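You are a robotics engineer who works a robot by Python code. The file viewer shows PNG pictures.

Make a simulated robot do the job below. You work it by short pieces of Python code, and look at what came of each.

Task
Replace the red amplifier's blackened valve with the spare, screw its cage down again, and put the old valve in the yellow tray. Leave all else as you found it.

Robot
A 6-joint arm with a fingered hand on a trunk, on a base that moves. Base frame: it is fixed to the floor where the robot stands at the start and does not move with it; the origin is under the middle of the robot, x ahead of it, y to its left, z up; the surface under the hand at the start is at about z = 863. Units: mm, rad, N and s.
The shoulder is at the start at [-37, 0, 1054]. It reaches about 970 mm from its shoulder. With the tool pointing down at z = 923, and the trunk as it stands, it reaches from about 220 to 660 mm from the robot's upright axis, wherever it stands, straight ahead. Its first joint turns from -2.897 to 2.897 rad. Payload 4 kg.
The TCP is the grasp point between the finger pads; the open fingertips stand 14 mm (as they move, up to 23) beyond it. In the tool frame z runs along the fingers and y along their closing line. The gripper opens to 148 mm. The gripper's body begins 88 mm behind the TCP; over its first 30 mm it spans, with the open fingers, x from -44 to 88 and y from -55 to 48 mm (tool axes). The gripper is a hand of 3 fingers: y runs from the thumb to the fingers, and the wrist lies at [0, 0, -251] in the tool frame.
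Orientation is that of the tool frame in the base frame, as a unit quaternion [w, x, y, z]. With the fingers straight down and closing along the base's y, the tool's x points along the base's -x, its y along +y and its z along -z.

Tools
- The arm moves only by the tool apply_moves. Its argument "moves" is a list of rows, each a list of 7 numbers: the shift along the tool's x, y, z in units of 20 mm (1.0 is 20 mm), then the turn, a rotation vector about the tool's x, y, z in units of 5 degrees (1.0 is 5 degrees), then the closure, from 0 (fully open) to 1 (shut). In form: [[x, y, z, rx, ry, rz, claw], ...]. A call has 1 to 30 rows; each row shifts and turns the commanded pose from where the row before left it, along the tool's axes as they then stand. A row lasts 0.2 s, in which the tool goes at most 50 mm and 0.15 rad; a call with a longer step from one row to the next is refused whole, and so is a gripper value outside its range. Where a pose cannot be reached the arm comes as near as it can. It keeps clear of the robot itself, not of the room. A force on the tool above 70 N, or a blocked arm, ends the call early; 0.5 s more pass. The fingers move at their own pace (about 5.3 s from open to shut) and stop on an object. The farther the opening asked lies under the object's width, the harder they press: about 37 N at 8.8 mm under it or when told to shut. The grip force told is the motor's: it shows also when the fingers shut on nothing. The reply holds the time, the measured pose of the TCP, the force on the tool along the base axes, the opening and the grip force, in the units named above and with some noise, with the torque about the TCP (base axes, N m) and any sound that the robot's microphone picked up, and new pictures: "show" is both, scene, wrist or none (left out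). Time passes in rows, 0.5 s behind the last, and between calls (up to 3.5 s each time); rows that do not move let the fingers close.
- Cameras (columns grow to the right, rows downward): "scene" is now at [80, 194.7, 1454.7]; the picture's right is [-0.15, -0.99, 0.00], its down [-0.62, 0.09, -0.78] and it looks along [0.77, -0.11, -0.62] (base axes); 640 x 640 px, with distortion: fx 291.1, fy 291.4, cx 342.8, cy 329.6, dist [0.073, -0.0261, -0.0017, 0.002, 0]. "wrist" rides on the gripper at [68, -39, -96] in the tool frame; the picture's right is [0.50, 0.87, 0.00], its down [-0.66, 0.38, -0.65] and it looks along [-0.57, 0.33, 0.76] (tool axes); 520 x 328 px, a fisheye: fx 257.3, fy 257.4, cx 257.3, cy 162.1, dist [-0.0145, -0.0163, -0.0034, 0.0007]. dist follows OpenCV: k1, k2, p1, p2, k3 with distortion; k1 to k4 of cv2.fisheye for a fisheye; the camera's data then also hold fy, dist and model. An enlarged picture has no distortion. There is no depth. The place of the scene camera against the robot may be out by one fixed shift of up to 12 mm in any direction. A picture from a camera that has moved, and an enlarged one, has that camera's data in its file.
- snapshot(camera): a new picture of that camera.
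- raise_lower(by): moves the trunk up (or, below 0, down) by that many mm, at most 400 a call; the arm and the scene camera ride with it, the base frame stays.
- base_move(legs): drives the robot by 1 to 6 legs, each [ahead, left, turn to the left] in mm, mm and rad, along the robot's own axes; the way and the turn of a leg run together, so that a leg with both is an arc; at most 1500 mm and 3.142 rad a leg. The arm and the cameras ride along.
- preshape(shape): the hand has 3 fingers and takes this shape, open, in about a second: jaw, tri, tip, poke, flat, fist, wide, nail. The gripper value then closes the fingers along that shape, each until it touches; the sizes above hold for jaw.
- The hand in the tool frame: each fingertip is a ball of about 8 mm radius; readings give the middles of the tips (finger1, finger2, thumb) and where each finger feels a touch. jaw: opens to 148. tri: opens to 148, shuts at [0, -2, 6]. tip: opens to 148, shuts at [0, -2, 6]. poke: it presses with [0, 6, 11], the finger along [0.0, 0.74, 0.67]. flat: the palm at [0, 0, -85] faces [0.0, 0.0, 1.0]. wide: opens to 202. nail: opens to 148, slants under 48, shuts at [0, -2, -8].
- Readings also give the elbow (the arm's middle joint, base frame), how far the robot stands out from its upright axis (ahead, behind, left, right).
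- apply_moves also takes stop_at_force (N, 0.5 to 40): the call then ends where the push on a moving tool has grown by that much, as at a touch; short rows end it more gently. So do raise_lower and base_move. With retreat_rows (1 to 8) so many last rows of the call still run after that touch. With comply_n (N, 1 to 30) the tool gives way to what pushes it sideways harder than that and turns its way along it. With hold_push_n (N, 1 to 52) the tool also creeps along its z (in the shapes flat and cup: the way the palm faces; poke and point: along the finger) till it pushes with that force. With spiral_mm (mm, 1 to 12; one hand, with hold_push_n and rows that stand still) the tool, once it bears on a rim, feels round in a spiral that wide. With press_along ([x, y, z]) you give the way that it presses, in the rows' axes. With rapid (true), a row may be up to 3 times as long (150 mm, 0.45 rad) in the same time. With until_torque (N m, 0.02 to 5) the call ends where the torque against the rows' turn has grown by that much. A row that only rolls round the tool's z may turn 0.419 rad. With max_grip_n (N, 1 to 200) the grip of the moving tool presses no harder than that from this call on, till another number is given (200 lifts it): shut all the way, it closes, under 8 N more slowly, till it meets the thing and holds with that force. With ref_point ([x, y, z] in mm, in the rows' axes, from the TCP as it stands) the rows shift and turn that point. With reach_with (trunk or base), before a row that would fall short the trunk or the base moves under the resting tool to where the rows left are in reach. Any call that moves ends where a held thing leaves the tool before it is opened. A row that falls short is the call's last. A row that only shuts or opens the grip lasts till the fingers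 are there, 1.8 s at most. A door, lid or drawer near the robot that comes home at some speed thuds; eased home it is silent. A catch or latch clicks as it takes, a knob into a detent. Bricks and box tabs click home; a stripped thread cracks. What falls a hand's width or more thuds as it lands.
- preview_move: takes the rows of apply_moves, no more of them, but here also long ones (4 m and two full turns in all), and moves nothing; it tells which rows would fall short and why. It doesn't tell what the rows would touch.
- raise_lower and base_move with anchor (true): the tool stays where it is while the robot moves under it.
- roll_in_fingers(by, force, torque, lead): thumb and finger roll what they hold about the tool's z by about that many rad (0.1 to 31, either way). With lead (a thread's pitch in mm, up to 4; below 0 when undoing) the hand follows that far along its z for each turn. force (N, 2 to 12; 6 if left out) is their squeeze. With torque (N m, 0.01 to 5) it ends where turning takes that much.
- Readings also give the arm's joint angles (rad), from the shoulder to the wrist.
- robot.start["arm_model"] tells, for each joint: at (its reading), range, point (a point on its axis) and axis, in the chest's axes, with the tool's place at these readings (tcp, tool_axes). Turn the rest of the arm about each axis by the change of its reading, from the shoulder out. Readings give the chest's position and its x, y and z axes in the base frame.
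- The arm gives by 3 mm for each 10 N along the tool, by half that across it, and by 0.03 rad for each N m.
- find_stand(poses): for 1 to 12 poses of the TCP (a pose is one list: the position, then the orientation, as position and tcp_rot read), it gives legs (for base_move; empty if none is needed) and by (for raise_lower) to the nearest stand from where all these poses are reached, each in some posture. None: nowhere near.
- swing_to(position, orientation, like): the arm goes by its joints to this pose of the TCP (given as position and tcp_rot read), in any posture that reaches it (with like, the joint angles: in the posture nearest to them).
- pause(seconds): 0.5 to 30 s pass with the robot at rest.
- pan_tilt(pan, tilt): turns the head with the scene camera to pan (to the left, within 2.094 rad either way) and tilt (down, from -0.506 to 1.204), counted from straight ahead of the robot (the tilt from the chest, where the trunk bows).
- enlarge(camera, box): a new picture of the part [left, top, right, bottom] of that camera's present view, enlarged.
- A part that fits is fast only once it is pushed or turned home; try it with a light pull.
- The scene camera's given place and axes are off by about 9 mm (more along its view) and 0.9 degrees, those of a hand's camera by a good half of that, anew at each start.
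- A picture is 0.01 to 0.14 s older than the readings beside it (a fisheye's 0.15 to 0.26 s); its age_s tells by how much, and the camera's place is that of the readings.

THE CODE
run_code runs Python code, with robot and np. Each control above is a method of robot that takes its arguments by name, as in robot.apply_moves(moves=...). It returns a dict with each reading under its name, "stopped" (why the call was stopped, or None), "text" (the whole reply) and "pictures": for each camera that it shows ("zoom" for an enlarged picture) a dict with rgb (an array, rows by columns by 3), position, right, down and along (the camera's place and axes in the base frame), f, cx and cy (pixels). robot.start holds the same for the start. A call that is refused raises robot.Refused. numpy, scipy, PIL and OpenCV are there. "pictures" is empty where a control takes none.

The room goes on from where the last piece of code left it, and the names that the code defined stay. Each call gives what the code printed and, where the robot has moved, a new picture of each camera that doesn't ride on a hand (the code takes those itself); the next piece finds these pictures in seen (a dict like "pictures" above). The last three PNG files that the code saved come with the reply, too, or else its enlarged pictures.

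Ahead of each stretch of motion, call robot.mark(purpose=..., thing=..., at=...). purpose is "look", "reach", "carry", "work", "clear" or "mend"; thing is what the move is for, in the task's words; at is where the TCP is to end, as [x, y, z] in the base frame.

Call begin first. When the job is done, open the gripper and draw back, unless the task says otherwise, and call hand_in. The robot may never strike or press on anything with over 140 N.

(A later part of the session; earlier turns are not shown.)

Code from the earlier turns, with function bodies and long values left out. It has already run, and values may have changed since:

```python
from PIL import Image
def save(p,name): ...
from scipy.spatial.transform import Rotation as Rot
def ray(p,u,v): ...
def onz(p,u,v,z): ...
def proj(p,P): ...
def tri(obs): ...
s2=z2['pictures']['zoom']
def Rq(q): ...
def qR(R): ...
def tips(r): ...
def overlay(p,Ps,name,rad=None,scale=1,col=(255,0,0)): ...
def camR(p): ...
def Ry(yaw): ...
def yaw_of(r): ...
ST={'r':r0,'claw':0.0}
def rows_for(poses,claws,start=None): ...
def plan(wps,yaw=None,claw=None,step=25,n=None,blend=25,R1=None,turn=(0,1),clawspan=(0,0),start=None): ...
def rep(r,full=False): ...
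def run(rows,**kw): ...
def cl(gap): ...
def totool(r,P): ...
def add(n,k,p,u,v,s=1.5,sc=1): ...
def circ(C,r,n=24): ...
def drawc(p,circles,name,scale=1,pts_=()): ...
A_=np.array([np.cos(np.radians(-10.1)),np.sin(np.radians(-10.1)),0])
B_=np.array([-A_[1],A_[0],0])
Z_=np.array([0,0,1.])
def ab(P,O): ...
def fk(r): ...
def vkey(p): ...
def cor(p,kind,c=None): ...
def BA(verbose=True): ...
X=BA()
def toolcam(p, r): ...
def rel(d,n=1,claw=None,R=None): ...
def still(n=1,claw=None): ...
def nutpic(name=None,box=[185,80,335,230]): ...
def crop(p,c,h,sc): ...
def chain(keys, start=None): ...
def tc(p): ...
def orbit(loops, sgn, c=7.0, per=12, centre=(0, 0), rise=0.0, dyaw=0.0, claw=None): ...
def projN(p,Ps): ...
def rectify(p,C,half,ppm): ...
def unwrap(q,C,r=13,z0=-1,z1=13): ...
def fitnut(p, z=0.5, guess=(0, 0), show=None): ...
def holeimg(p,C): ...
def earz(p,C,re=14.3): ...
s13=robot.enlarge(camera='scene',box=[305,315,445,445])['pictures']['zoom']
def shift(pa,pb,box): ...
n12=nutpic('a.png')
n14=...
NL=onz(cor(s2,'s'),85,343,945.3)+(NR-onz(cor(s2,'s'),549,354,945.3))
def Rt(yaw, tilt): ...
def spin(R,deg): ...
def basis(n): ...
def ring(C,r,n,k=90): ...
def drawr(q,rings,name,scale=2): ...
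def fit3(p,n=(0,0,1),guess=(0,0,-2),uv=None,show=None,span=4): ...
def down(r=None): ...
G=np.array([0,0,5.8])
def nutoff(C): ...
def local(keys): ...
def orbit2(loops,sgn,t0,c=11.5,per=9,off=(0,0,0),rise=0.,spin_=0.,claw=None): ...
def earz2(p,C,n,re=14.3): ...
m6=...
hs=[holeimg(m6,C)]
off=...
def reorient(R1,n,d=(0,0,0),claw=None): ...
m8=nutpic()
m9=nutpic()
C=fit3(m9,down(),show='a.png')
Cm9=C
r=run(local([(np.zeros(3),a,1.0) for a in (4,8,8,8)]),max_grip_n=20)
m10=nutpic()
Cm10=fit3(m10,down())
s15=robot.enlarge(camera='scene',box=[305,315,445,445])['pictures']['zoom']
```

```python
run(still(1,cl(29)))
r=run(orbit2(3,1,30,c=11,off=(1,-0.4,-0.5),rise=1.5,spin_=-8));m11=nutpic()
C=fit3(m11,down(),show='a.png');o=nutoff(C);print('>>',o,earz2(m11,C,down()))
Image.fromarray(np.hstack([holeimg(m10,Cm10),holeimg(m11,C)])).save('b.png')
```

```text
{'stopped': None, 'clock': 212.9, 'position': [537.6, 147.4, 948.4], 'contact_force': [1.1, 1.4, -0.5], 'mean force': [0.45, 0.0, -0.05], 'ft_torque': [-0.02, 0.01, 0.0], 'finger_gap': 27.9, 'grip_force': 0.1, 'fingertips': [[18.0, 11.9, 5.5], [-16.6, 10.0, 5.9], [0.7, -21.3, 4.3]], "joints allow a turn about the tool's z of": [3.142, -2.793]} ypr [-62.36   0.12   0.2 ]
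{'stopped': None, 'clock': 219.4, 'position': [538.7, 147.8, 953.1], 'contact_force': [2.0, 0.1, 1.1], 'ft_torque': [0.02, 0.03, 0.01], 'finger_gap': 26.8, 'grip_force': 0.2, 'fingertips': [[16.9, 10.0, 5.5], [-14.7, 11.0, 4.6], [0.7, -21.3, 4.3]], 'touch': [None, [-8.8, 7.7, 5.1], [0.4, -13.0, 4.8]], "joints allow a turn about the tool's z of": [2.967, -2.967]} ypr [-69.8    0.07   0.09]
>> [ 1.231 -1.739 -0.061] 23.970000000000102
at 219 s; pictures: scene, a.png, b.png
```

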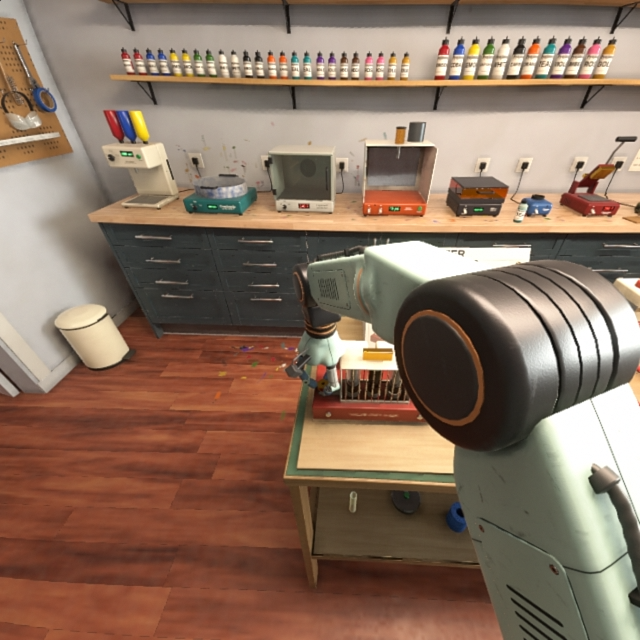

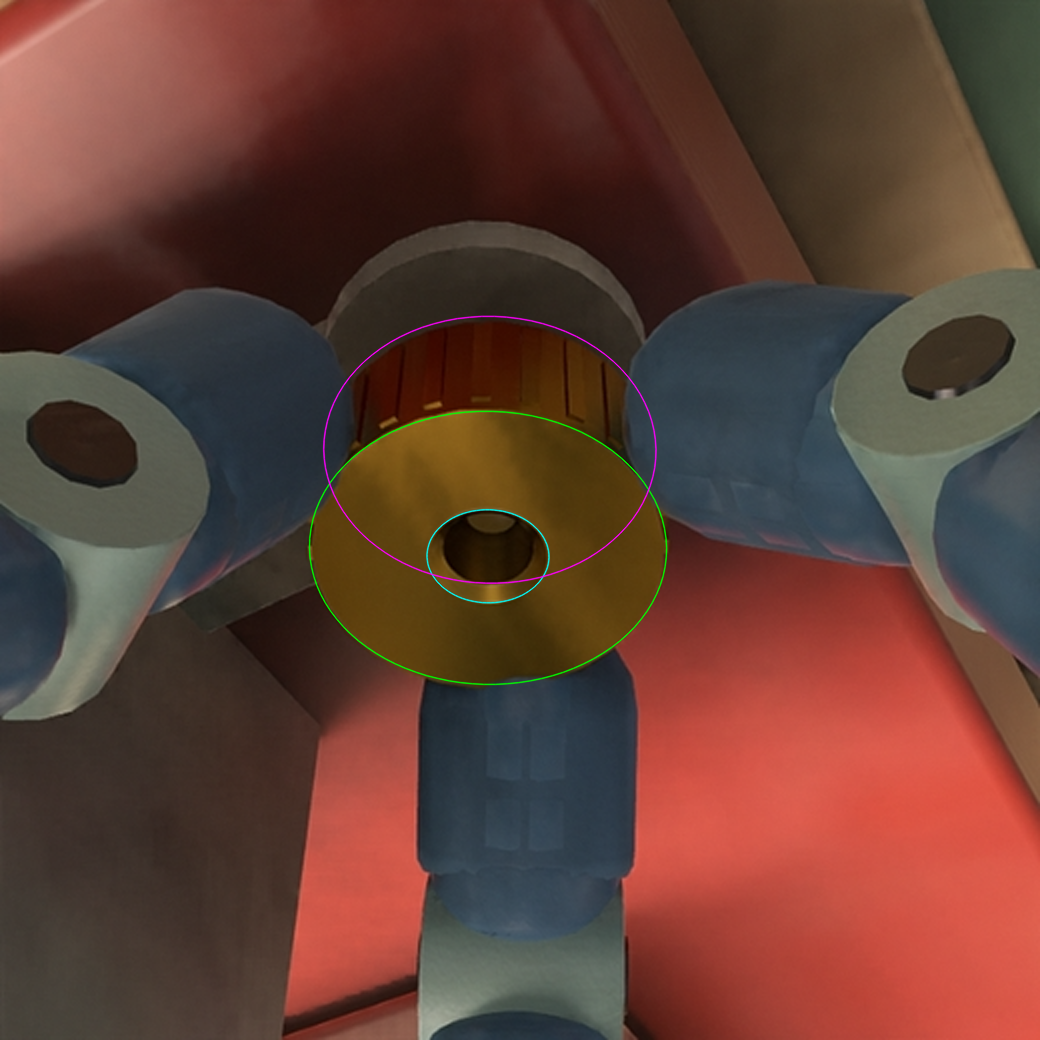

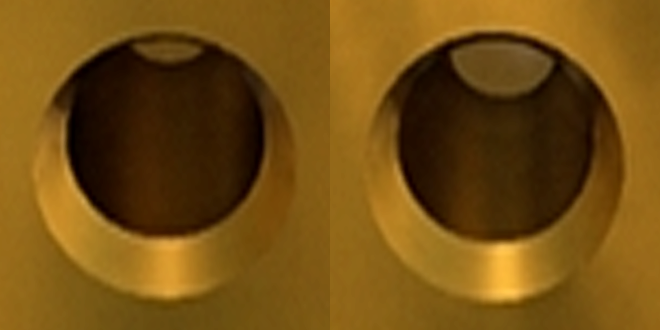

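```python
PL=np.array([520.4,38.5,0])-A_*108+B_*122;print(PL)
robot.mark(purpose='carry',thing="the cage's left thumb nut",at=[float(PL[0]),float(PL[1]),890.])
r=run([[0.3/20,-1.0/20,1/20,0,0,0,cl(29)],[0,0,0,0,0,0,1.0]],max_grip_n=10);rGripL=r;m12=nutpic();C=fit3(m12,down(),show='b.png');print(nutoff(C))
r=run(rel([0,0,6],3)+rel([0,0,18],4)+still(1),stop_at_force=4);m13=nutpic();rm13=r
C=fit3(m13,down(),show='a.png');print(nutoff(C))
```

```text
[435.468 177.549   0.   ]
{'stopped': None, 'clock': 220.5, 'position': [538.0, 148.1, 950.6], 'contact_force': [3.7, -0.3, -0.1], 'ft_torque': [-0.02, -0.03, 0.01], 'finger_gap': 25.2, 'grip_force': 10.4, 'fingertips': [[16.5, 9.5, 4.8], [-15.0, 9.2, 4.9], [-0.3, -17.8, 5.1]], 'touch': [[11.5, 5.3, 5.4], [-10.1, 7.4, 4.2], [0.3, -13.8, 4.4]], "joints allow a turn about the tool's z of": [2.967, -2.967]} ypr [-69.8    0.07   0.09]
[-0.542 -0.468  0.359]
{'stopped': None, 'clock': 222.4, 'position': [536.8, 147.5, 974.8], 'contact_force': [0.4, -0.3, 0.0], 'ft_torque': [-0.01, 0.0, -0.02], 'finger_gap': 25.7, 'grip_force': 6.6, 'fingertips': [[16.5, 9.5, 4.8], [-14.2, 9.0, 6.1], [-0.2, -18.7, 5.5]], 'touch': [[11.7, 5.8, 5.4], [-10.1, 6.5, 5.0], [-0.5, -12.8, 4.9]], "joints allow a turn about the tool's z of": [2.967, -2.793]} ypr [-69.8    0.07   0.09]
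[-1.276 -0.452  1.185]
at 222 s; pictures: scene, b.png, a.png
```

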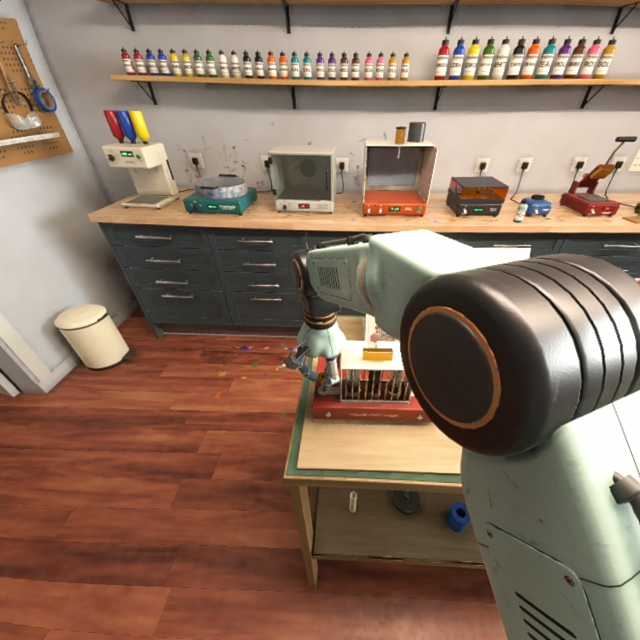

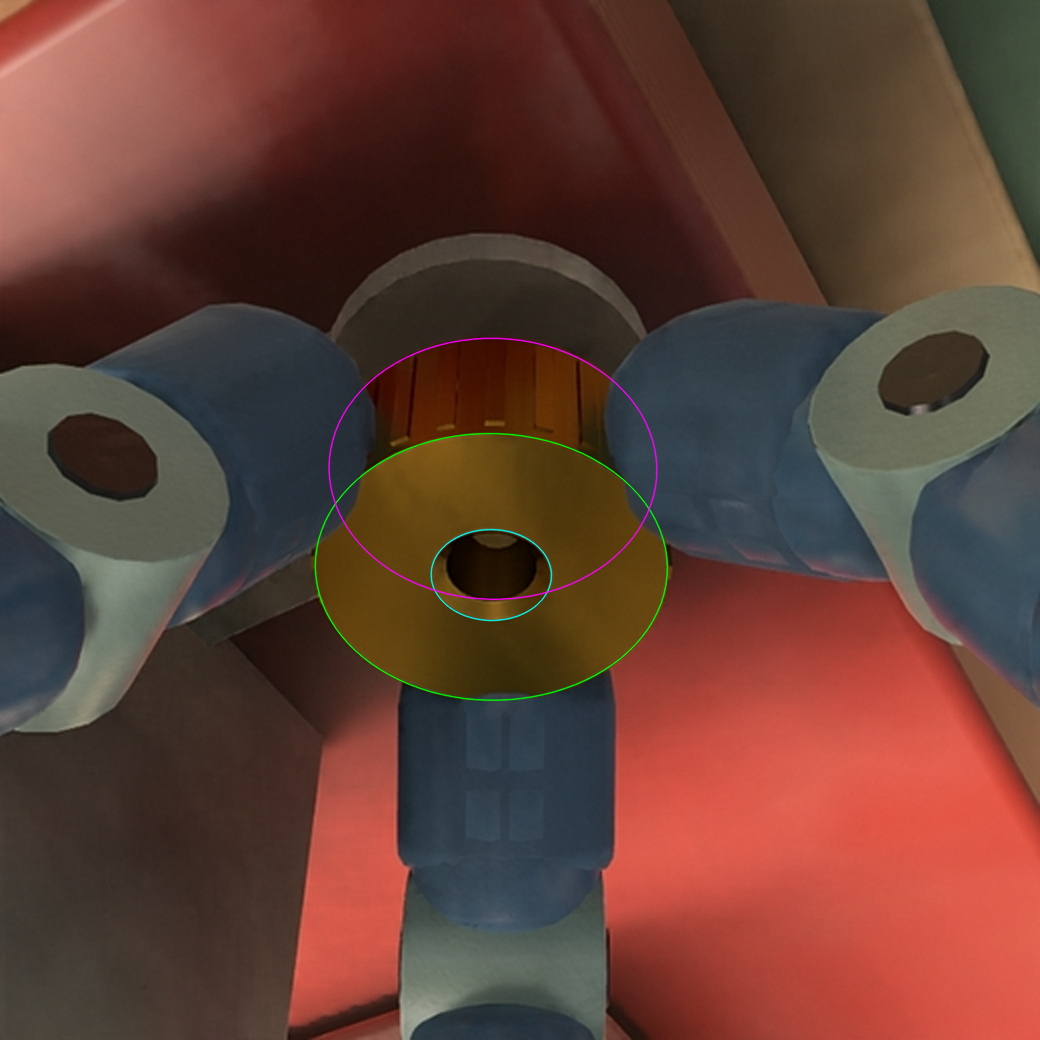

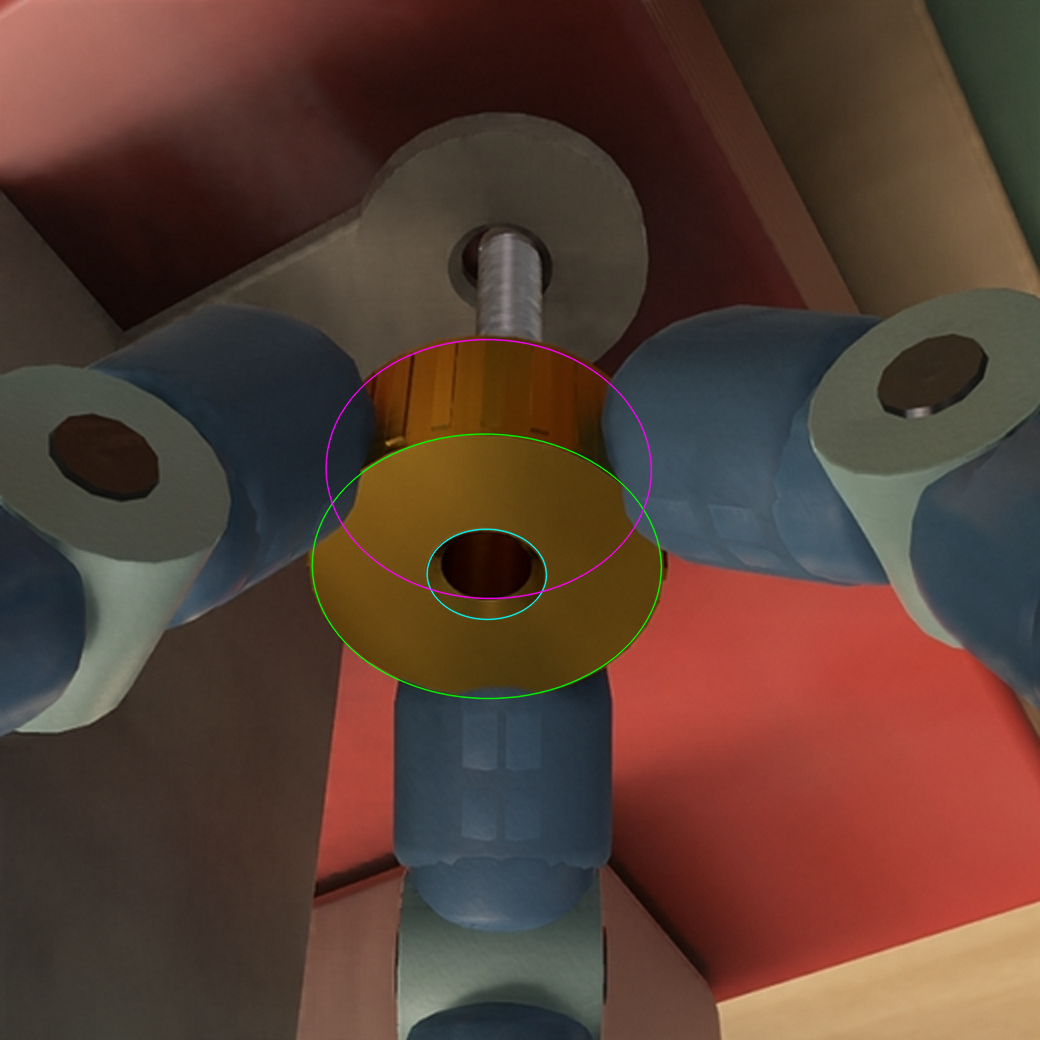

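```python
PL=np.array([520.4,38.5,0])-A_*114+B_*120
P=np.array(r['position'])
r=run(plan([P+B_*22+Z_*5,PL+Z_*965+B_*4,PL+Z_*900],step=22,blend=35))
r=run(rel([0,0,-18],8),stop_at_force=2);rPutL=r
m14=nutpic();C=fit3(m14,down(),show='a.png');print(nutoff(C))
```

```text
{'stopped': None, 'clock': 225.0, 'position': [430.7, 179.4, 900.7], 'contact_force': [0.3, 0.6, 0.4], 'ft_torque': [0.0, 0.0, -0.04], 'finger_gap': 25.3, 'grip_force': 6.4, 'fingertips': [[16.5, 9.5, 4.8], [-14.2, 9.0, 6.1], [-0.2, -18.7, 5.5]], 'touch': [[10.8, 6.2, 5.6], [-9.8, 7.0, 5.9], [0.1, -13.3, 5.0]], "joints allow a turn about the tool's z of": [2.793, -2.967]} ypr [-69.8    0.07   0.09]
{'stopped': "stopped in row 6: the force on the tool changed by as much as was asked; the commanded pose now lies on the row's line, as far along as the tool got", 'clock': 226.8, 'position': [431.0, 177.0, 890.9], 'contact_force': [0.4, 0.4, 1.1], 'ft_torque': [-0.02, 0.0, 0.0], 'finger_gap': 25.4, 'grip_force': 7.2, 'fingertips': [[16.5, 9.5, 4.8], [-15.1, 9.4, 4.7], [-0.2, -18.7, 5.5]], 'touch': [[9.7, 5.8, 5.3], [-10.0, 7.2, 4.6], [0.0, -12.8, 5.2]], "joints allow a turn about the tool's z of": [2.793, -2.967], 'stopped in row 6': "the force on the tool changed by as much as was asked; the commanded pose now lies on the row's line, as far along as the tool got"} ypr [-69.8    0.07   0.09]
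[-0.412 -0.846  0.473]
at 227 s; pictures: scene, a.png
```

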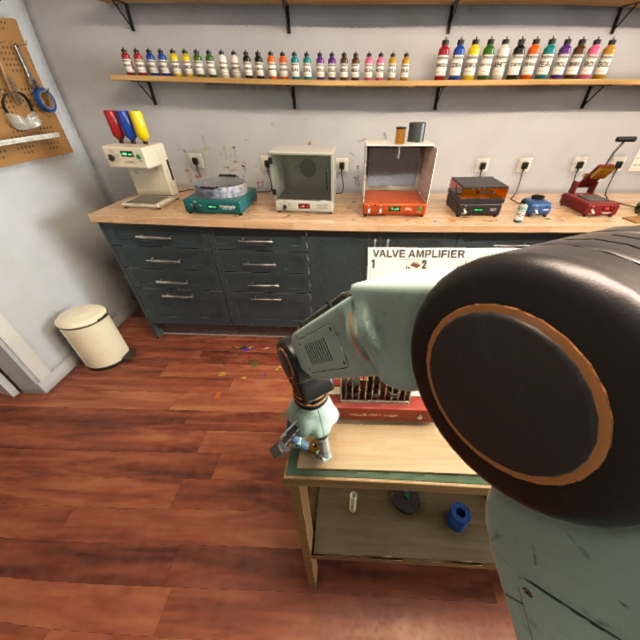

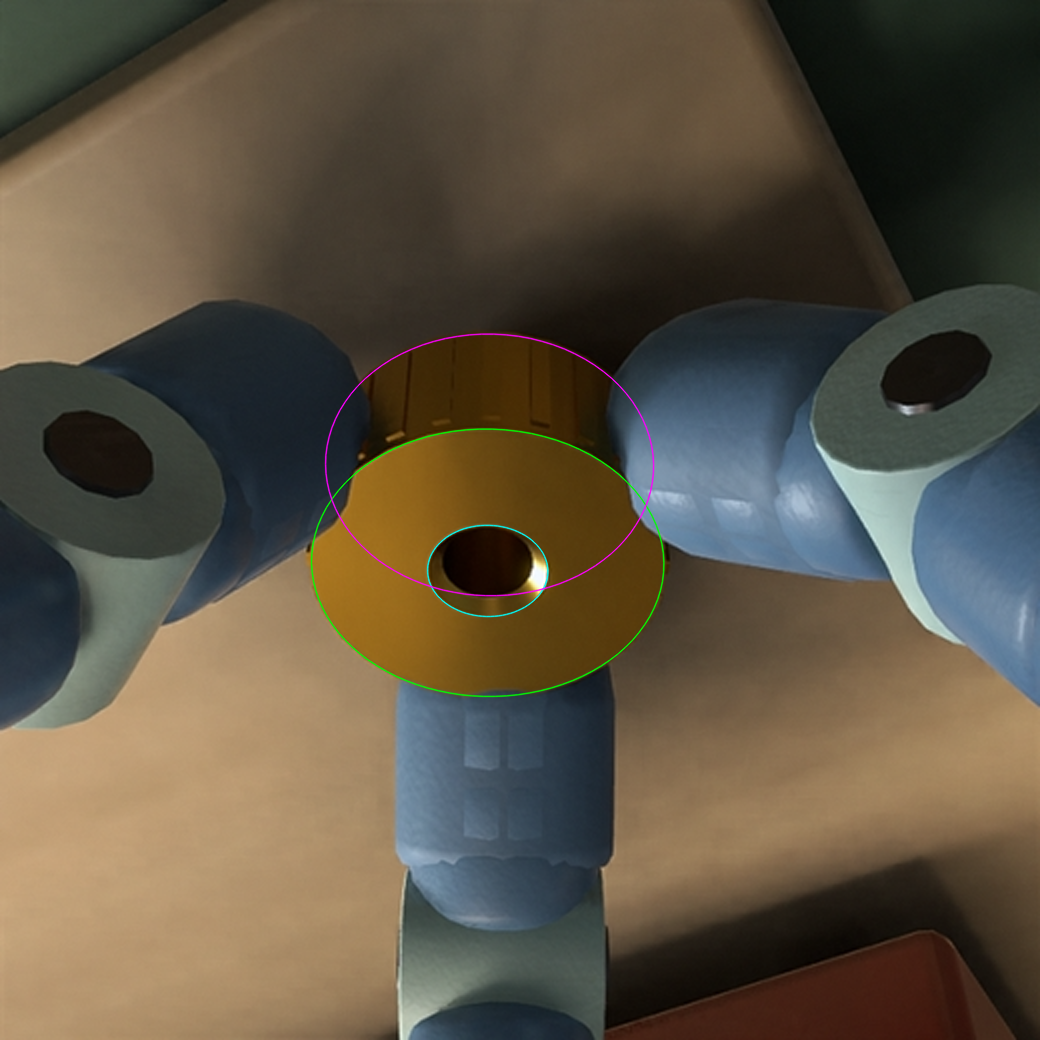

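```python
O=np.array([519.8,36.8,0])
robot.mark(purpose='clear',thing="the cage's left thumb nut",at=[431,177,920])
r=run(still(1,cl(36)));nPutL=nutpic()
robot.mark(purpose='reach',thing="the cage",at=[516,37,1046])
P=np.array(r['position'])
rows=plan([P+[0,0,120],O-A_*45+B_*60+Z_*1085,O-A_*4+Z_*1086,O-A_*4+Z_*1074],-40.1,cl(46),n=20,blend=45,turn=(0.15,0.85),clawspan=(0.25,0.5));rows+=[[0,0,0,0,0,0,rows[-1][6]]]
r=run(rows,show='both');rH=r;WH=r['pictures']['wrist']
h1=robot.enlarge(camera='wrist',box=[130,0,390,230])['pictures']['zoom']
overlay(cor(WH,'w'),list(X.values())+[NL],'b.png',None,2);overlay(h1,[],'a.png',None,2)
```

```text
{'stopped': None, 'clock': 228.1, 'position': [431.0, 177.0, 890.9], 'contact_force': [0.1, -0.1, -0.3], 'mean force': [-0.11, 0.08, 0.12], 'ft_torque': [0.01, 0.0, 0.03], 'finger_gap': 36.2, 'grip_force': 0.0, 'fingertips': [[22.2, 13.0, 4.8], [-22.6, 13.2, 5.8], [0.5, -25.8, 5.7]], "joints allow a turn about the tool's z of": [2.793, -2.967]} ypr [-69.8    0.07   0.09]
{'stopped': None, 'clock': 232.4, 'position': [514.3, 39.1, 1073.6], 'contact_force': [-0.4, -0.7, 0.1], 'ft_torque': [0.0, 0.0, 0.0], 'finger_gap': 46.0, 'grip_force': 0.0, 'fingertips': [[27.5, 15.3, 6.1], [-27.4, 15.9, 7.1], [0.6, -30.4, 6.0]], "joints allow a turn about the tool's z of": [3.665, -2.094]} ypr [-40.35   0.22  -0.08]
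at 232 s; pictures: scene, b.png, a.png
```

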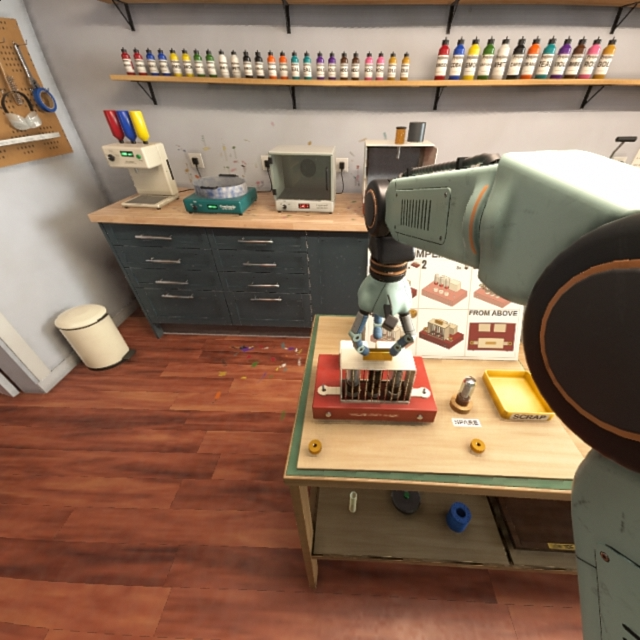

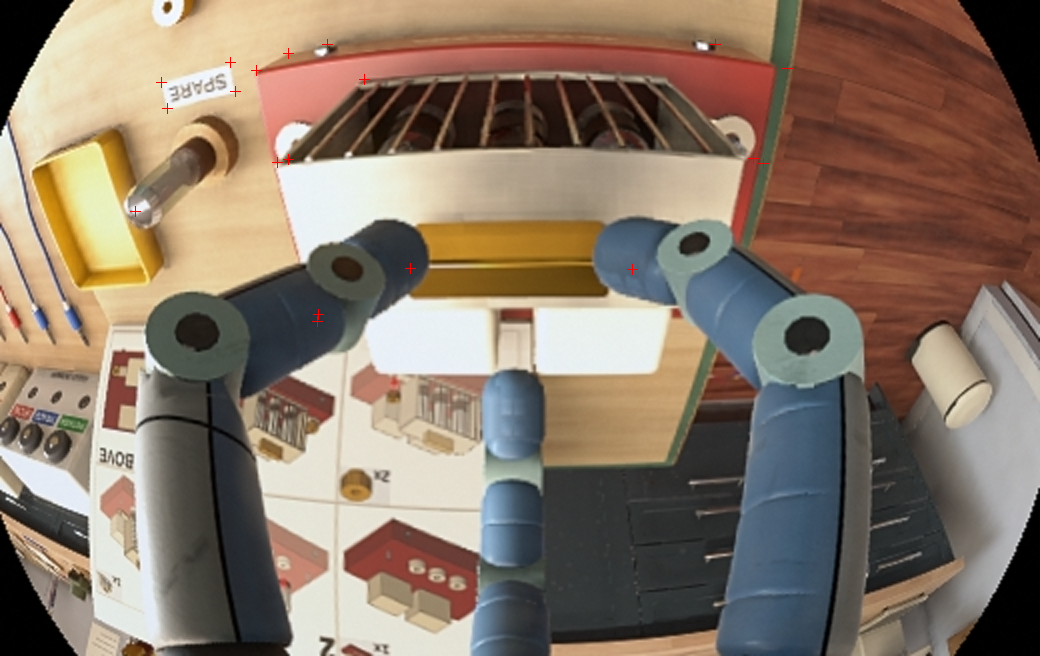

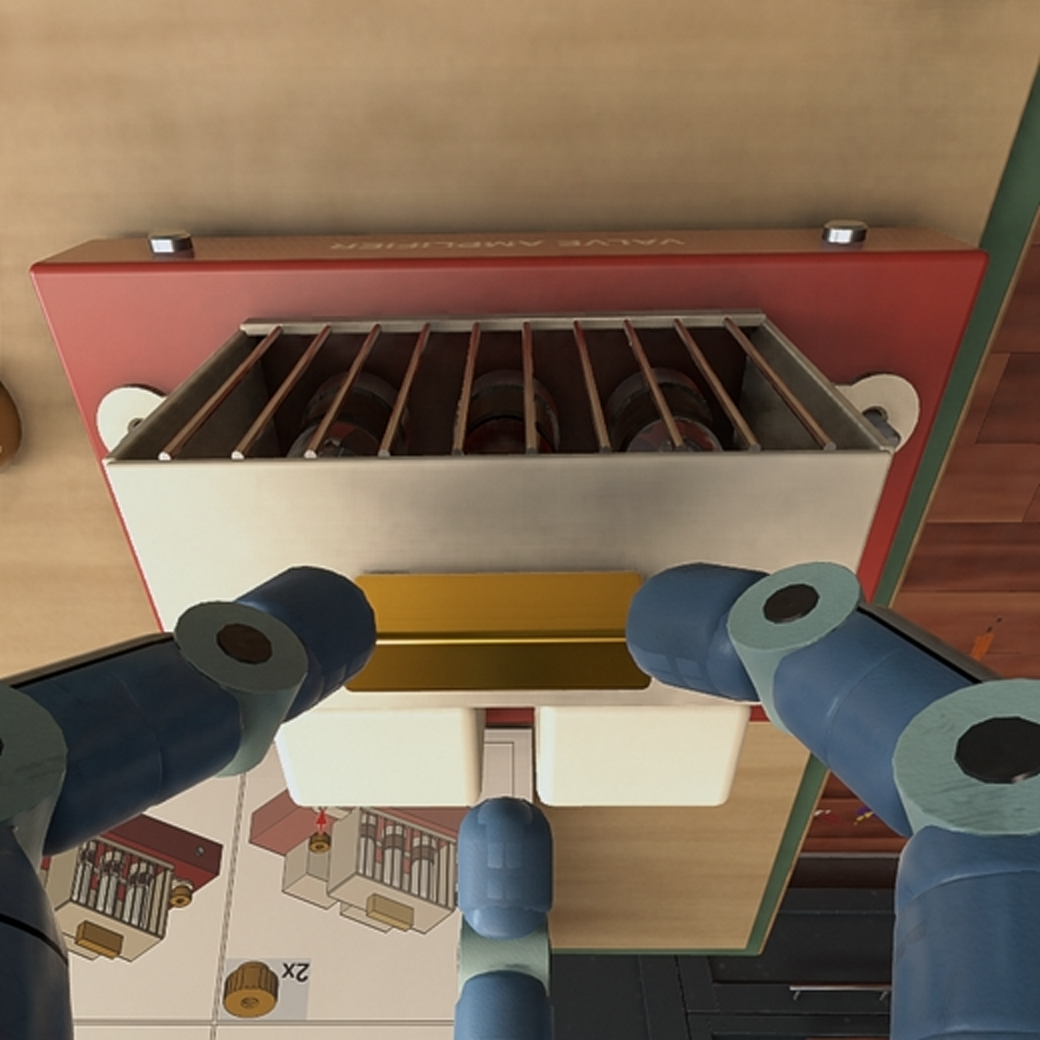

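```python
def hc(p,r=None):
    # wrist picture placed by the TCP reading (so offsets from the TCP are free of position noise)
    r=r or ST['r'];q=tc(p);R=Rq(r['tcp_rot']);q['position']=np.array(r['position'])+R@q['position']
    for k in('right','down','along'): q[k]=R@q[k]
    return q
q=hc(h1);P=np.array(r['position'])
f=lambda u,v,z:ab(onz(q,u/2-.25,v/2-.25,z),P)
for z in (1026,1028,1030): print(z,f(105,462,z),f(893,452,z),'back',f(500,706,z),'handle foot',f(358,575,z),f(640,572,z))
for z in (1050,1052): print(z,'handle top',f(500,639,z),f(345,691,z),f(651,688,z))
print('chassis',f(30,267,922),f(988,254,922),'foot',f(243,320,925),f(764,313,925))
```

```text
1026 [-24.082 -73.89  -47.6  ] [-24.939  70.8   -47.6  ] back [ 34.116  -1.647 -47.6  ] handle foot [ -0.341 -30.161 -47.6  ] [ -0.706  27.327 -47.6  ]
1028 [-24.86  -72.808 -45.6  ] [-25.705  69.817 -45.6  ] back [ 32.507  -1.596 -45.6  ] handle foot [ -1.458 -29.703 -45.6  ] [ -1.818  26.965 -45.6  ]
1030 [-25.639 -71.725 -43.6  ] [-26.471  68.834 -43.6  ] back [ 30.898  -1.544 -43.6  ] handle foot [ -2.576 -29.244 -43.6  ] [ -2.93   26.603 -43.6  ]
1050 handle top [ -0.666  -0.798 -23.6  ] [ 11.036 -30.49  -23.6  ] [ 10.549  27.588 -23.6  ]
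1052 handle top [ -2.009  -0.75  -21.6  ] [  9.492 -29.931 -21.6  ] [  9.013  27.146 -21.6  ]
chassis [ -38.313 -131.878 -151.6  ] [ -39.138  130.537 -151.6  ] foot [ -25.269  -75.003 -148.6  ] [ -25.851   71.982 -148.6  ]
at 232 s; pictures: none, as the robot has not moved
```

```python
T_=P+A_*3.5-B_*1.5;T_[2]=1046
r=run(chain([(T_+Z_*12,-39.9,cl(40),2),(T_,-39.9,cl(36),3)])+[[0,0,0,0,0,0,cl(36)]],stop_at_force=5)
h2_=robot.enlarge(camera='wrist',box=[130,0,390,230])['pictures']['zoom'];rH2=r
if not r['stopped']:
    r=run(still(1,1.0)+still(2,1.0),max_grip_n=25);rCage=r
h3=robot.enlarge(camera='wrist',box=[130,0,390,230])['pictures']['zoom'];overlay(h3,[],'a.png',None,2)
sC0=robot.enlarge(camera='scene',box=[305,315,445,445])['pictures']['zoom'];overlay(sC0,[],'b.png',None,1.6)
```

```text
{'stopped': None, 'clock': 234.4, 'position': [515.8, 35.3, 1046.9], 'contact_force': [-1.4, 0.3, 0.4], 'ft_torque': [-0.01, -0.01, -0.01], 'finger_gap': 34.7, 'grip_force': 1.3, 'fingertips': [[18.4, 10.2, 4.8], [-18.4, 10.4, 4.5], [0.3, -23.5, 5.1]], 'touch': [[12.8, 14.6, 4.9], None, None], "joints allow a turn about the tool's z of": [3.665, -2.094]} ypr [-39.88  -0.25   0.33]
{'stopped': None, 'clock': 235.7, 'position': [516.1, 35.3, 1046.5], 'contact_force': [0.1, 0.0, 0.4], 'mean force': [-0.25, -0.01, -0.01], 'ft_torque': [0.03, -0.02, -0.11], 'finger_gap': 25.2, 'grip_force': 25.0, 'fingertips': [[7.2, -1.8, -1.2], [-14.7, 10.1, 4.5], [0.0, -12.0, 2.5]], 'touch': [[1.5, 0.0, 2.4], [-10.9, 7.1, 2.7], [-3.9, -9.4, 1.6]], "joints allow a turn about the tool's z of": [3.665, -2.094]} ypr [-40.13  -0.28   0.23]
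at 236 s; pictures: scene, a.png, b.png
```

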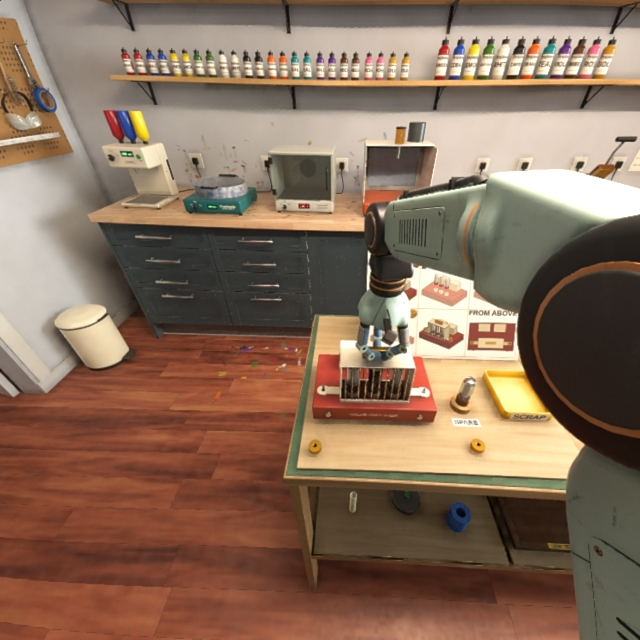

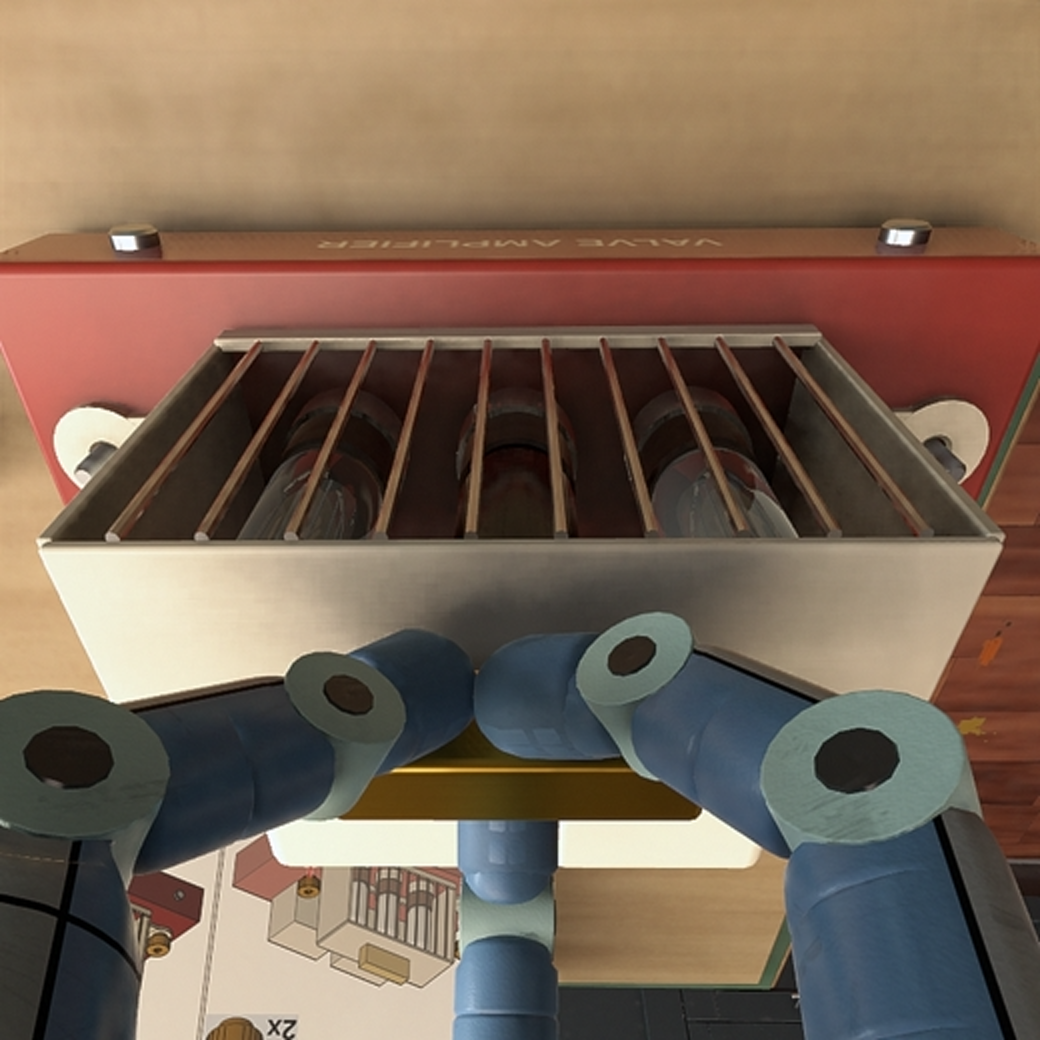

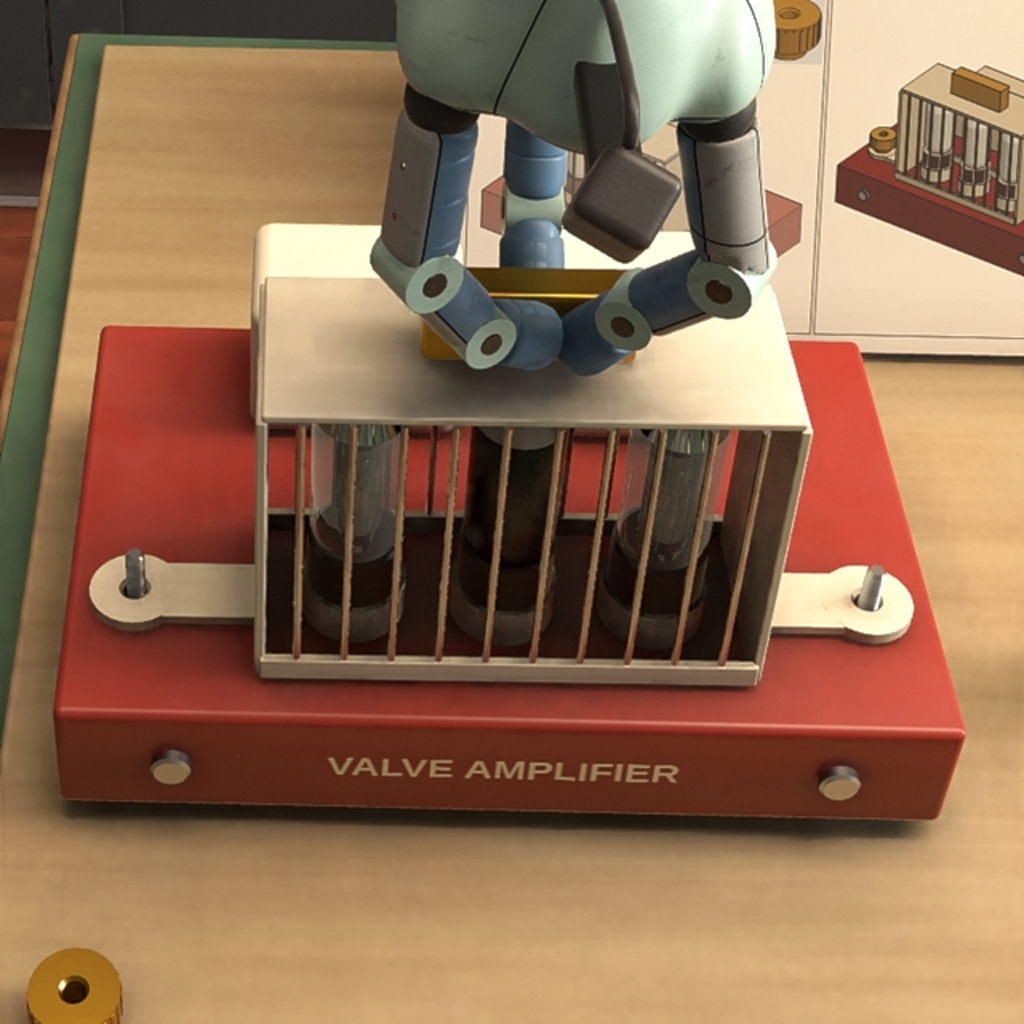

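```python
PC=O-A_*103-B_*42
robot.mark(purpose='carry',thing="the cage",at=[float(PC[0]),float(PC[1]),995.])
r=run(rel([0,0,4],2)+rel([0,0,28],7)+still(3),stop_at_force=12);rC1=r
h4=robot.enlarge(camera='wrist',box=[130,0,390,230])['pictures']['zoom'];overlay(h4,[],'a.png',None,2)
sC1=robot.enlarge(camera='scene',box=[305,315,445,445])['pictures']['zoom'];overlay(sC1,[],'b.png',None,1.6)
```

```text
{'stopped': None, 'clock': 238.3, 'position': [518.2, 36.6, 1077.1], 'contact_force': [0.4, 0.6, -2.2], 'mean force': [-0.17, 0.14, -1.79], 'ft_torque': [0.01, 0.04, -0.02], 'finger_gap': 24.4, 'grip_force': 25.2, 'fingertips': [[7.2, -1.8, -1.2], [-14.7, 10.1, 4.5], [-0.1, -10.6, 0.9]], 'touch': [[2.4, -1.1, 3.8], [-10.7, 6.8, 3.1], [-2.2, -7.8, 0.7]], "joints allow a turn about the tool's z of": [3.665, -2.094]} ypr [-39.99  -0.18   0.19]
at 238 s; pictures: scene, a.png, b.png
```

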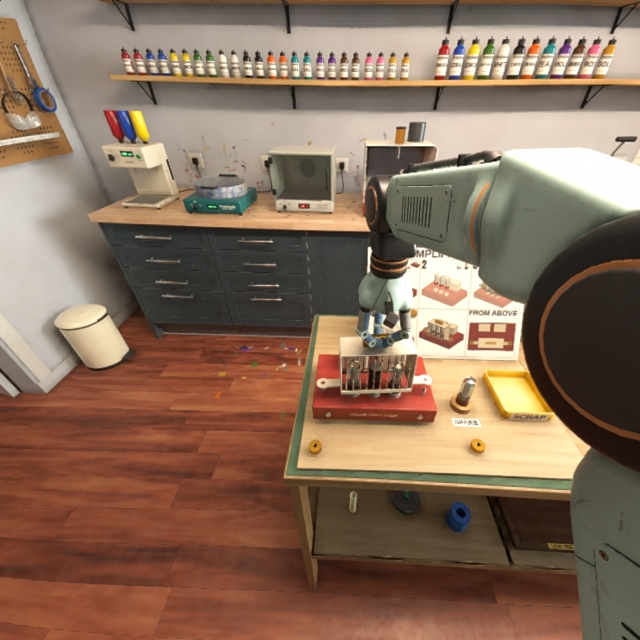

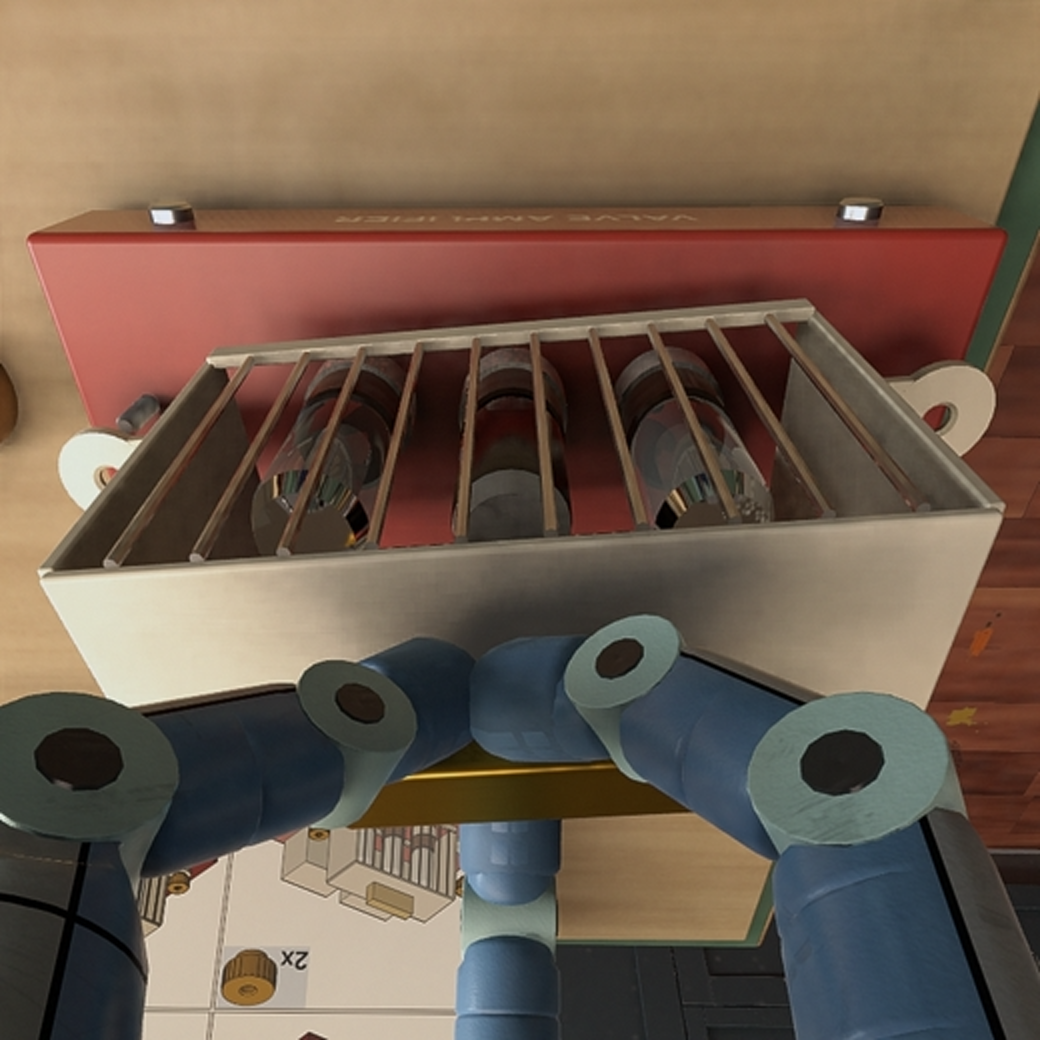

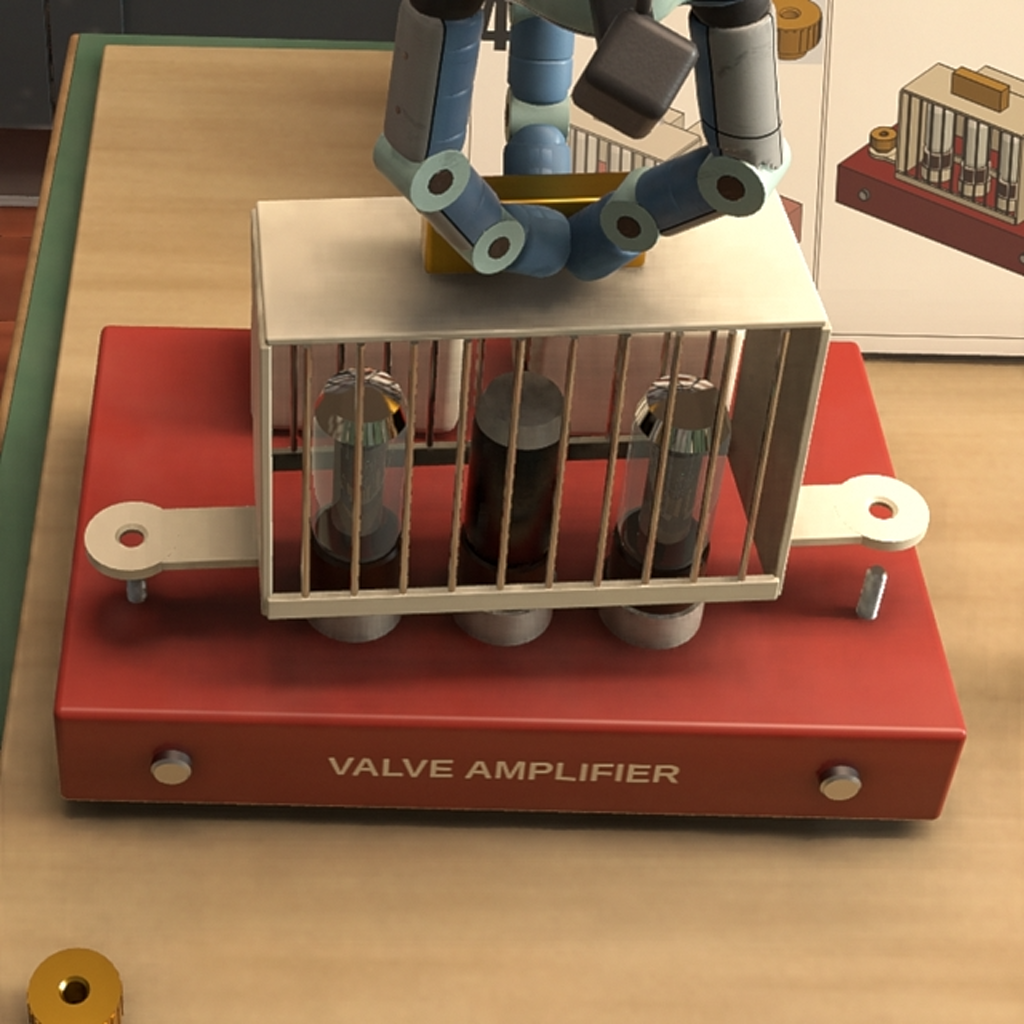

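```python
P=np.array(r['position'])
rows=plan([[P[0]-1,P[1],1175],PC+Z_*1175,PC+Z_*1008],-44.5,n=24,blend=30,turn=(0,0.15))
print(robot.preview_move(moves=rows)['text'])
r=run(rows)
if not r['stopped']:
    r=run(rel([0,0,-20],8),stop_at_force=3);rPutC=r
h5=robot.enlarge(camera='wrist',box=[130,0,390,230])['pictures']['zoom'];overlay(h5,[],'a.png',None,2)
```

```text
every row is in reach
fingertips at the last pose, as now bent (base frame): [[404.0, 16.0, 1010.0], [428.0, 9.0, 1005.0], [402.0, 5.0, 1009.0]]
{'stopped': None, 'clock': 243.4, 'position': [410.6, 12.1, 1009.6], 'contact_force': [0.0, 0.2, -1.7], 'ft_torque': [-0.01, -0.02, 0.01], 'finger_gap': 24.1, 'grip_force': 25.1, 'fingertips': [[7.3, -4.0, -1.6], [-14.4, 8.6, 4.2], [-0.1, -11.7, 1.0]], 'touch': [None, [-9.6, 6.4, 2.5], [-0.9, -7.5, 0.6]], "joints allow a turn about the tool's z of": [3.665, -2.269]} ypr [-44.67   0.11  -0.04]
{'stopped': "stopped in row 8: the force on the tool changed by as much as was asked; the commanded pose now lies on the row's line, as far along as the tool got", 'clock': 245.4, 'position': [410.9, 12.8, 996.3], 'contact_force': [0.4, 0.2, -1.6], 'ft_torque': [0.0, -0.01, 0.0], 'finger_gap': 24.2, 'grip_force': 24.8, 'fingertips': [[7.3, -4.0, -1.6], [-14.4, 8.6, 4.2], [-0.1, -11.7, 1.0]], 'touch': [None, [-10.3, 5.9, 3.5], [-1.3, -7.3, 1.2]], "joints allow a turn about the tool's z of": [3.665, -2.269], 'stopped in row 8': "the force on the tool changed by as much as was asked; the commanded pose now lies on the row's line, as far along as the tool got"} ypr [-44.67   0.11  -0.04]
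at 245 s; pictures: scene, a.png
```

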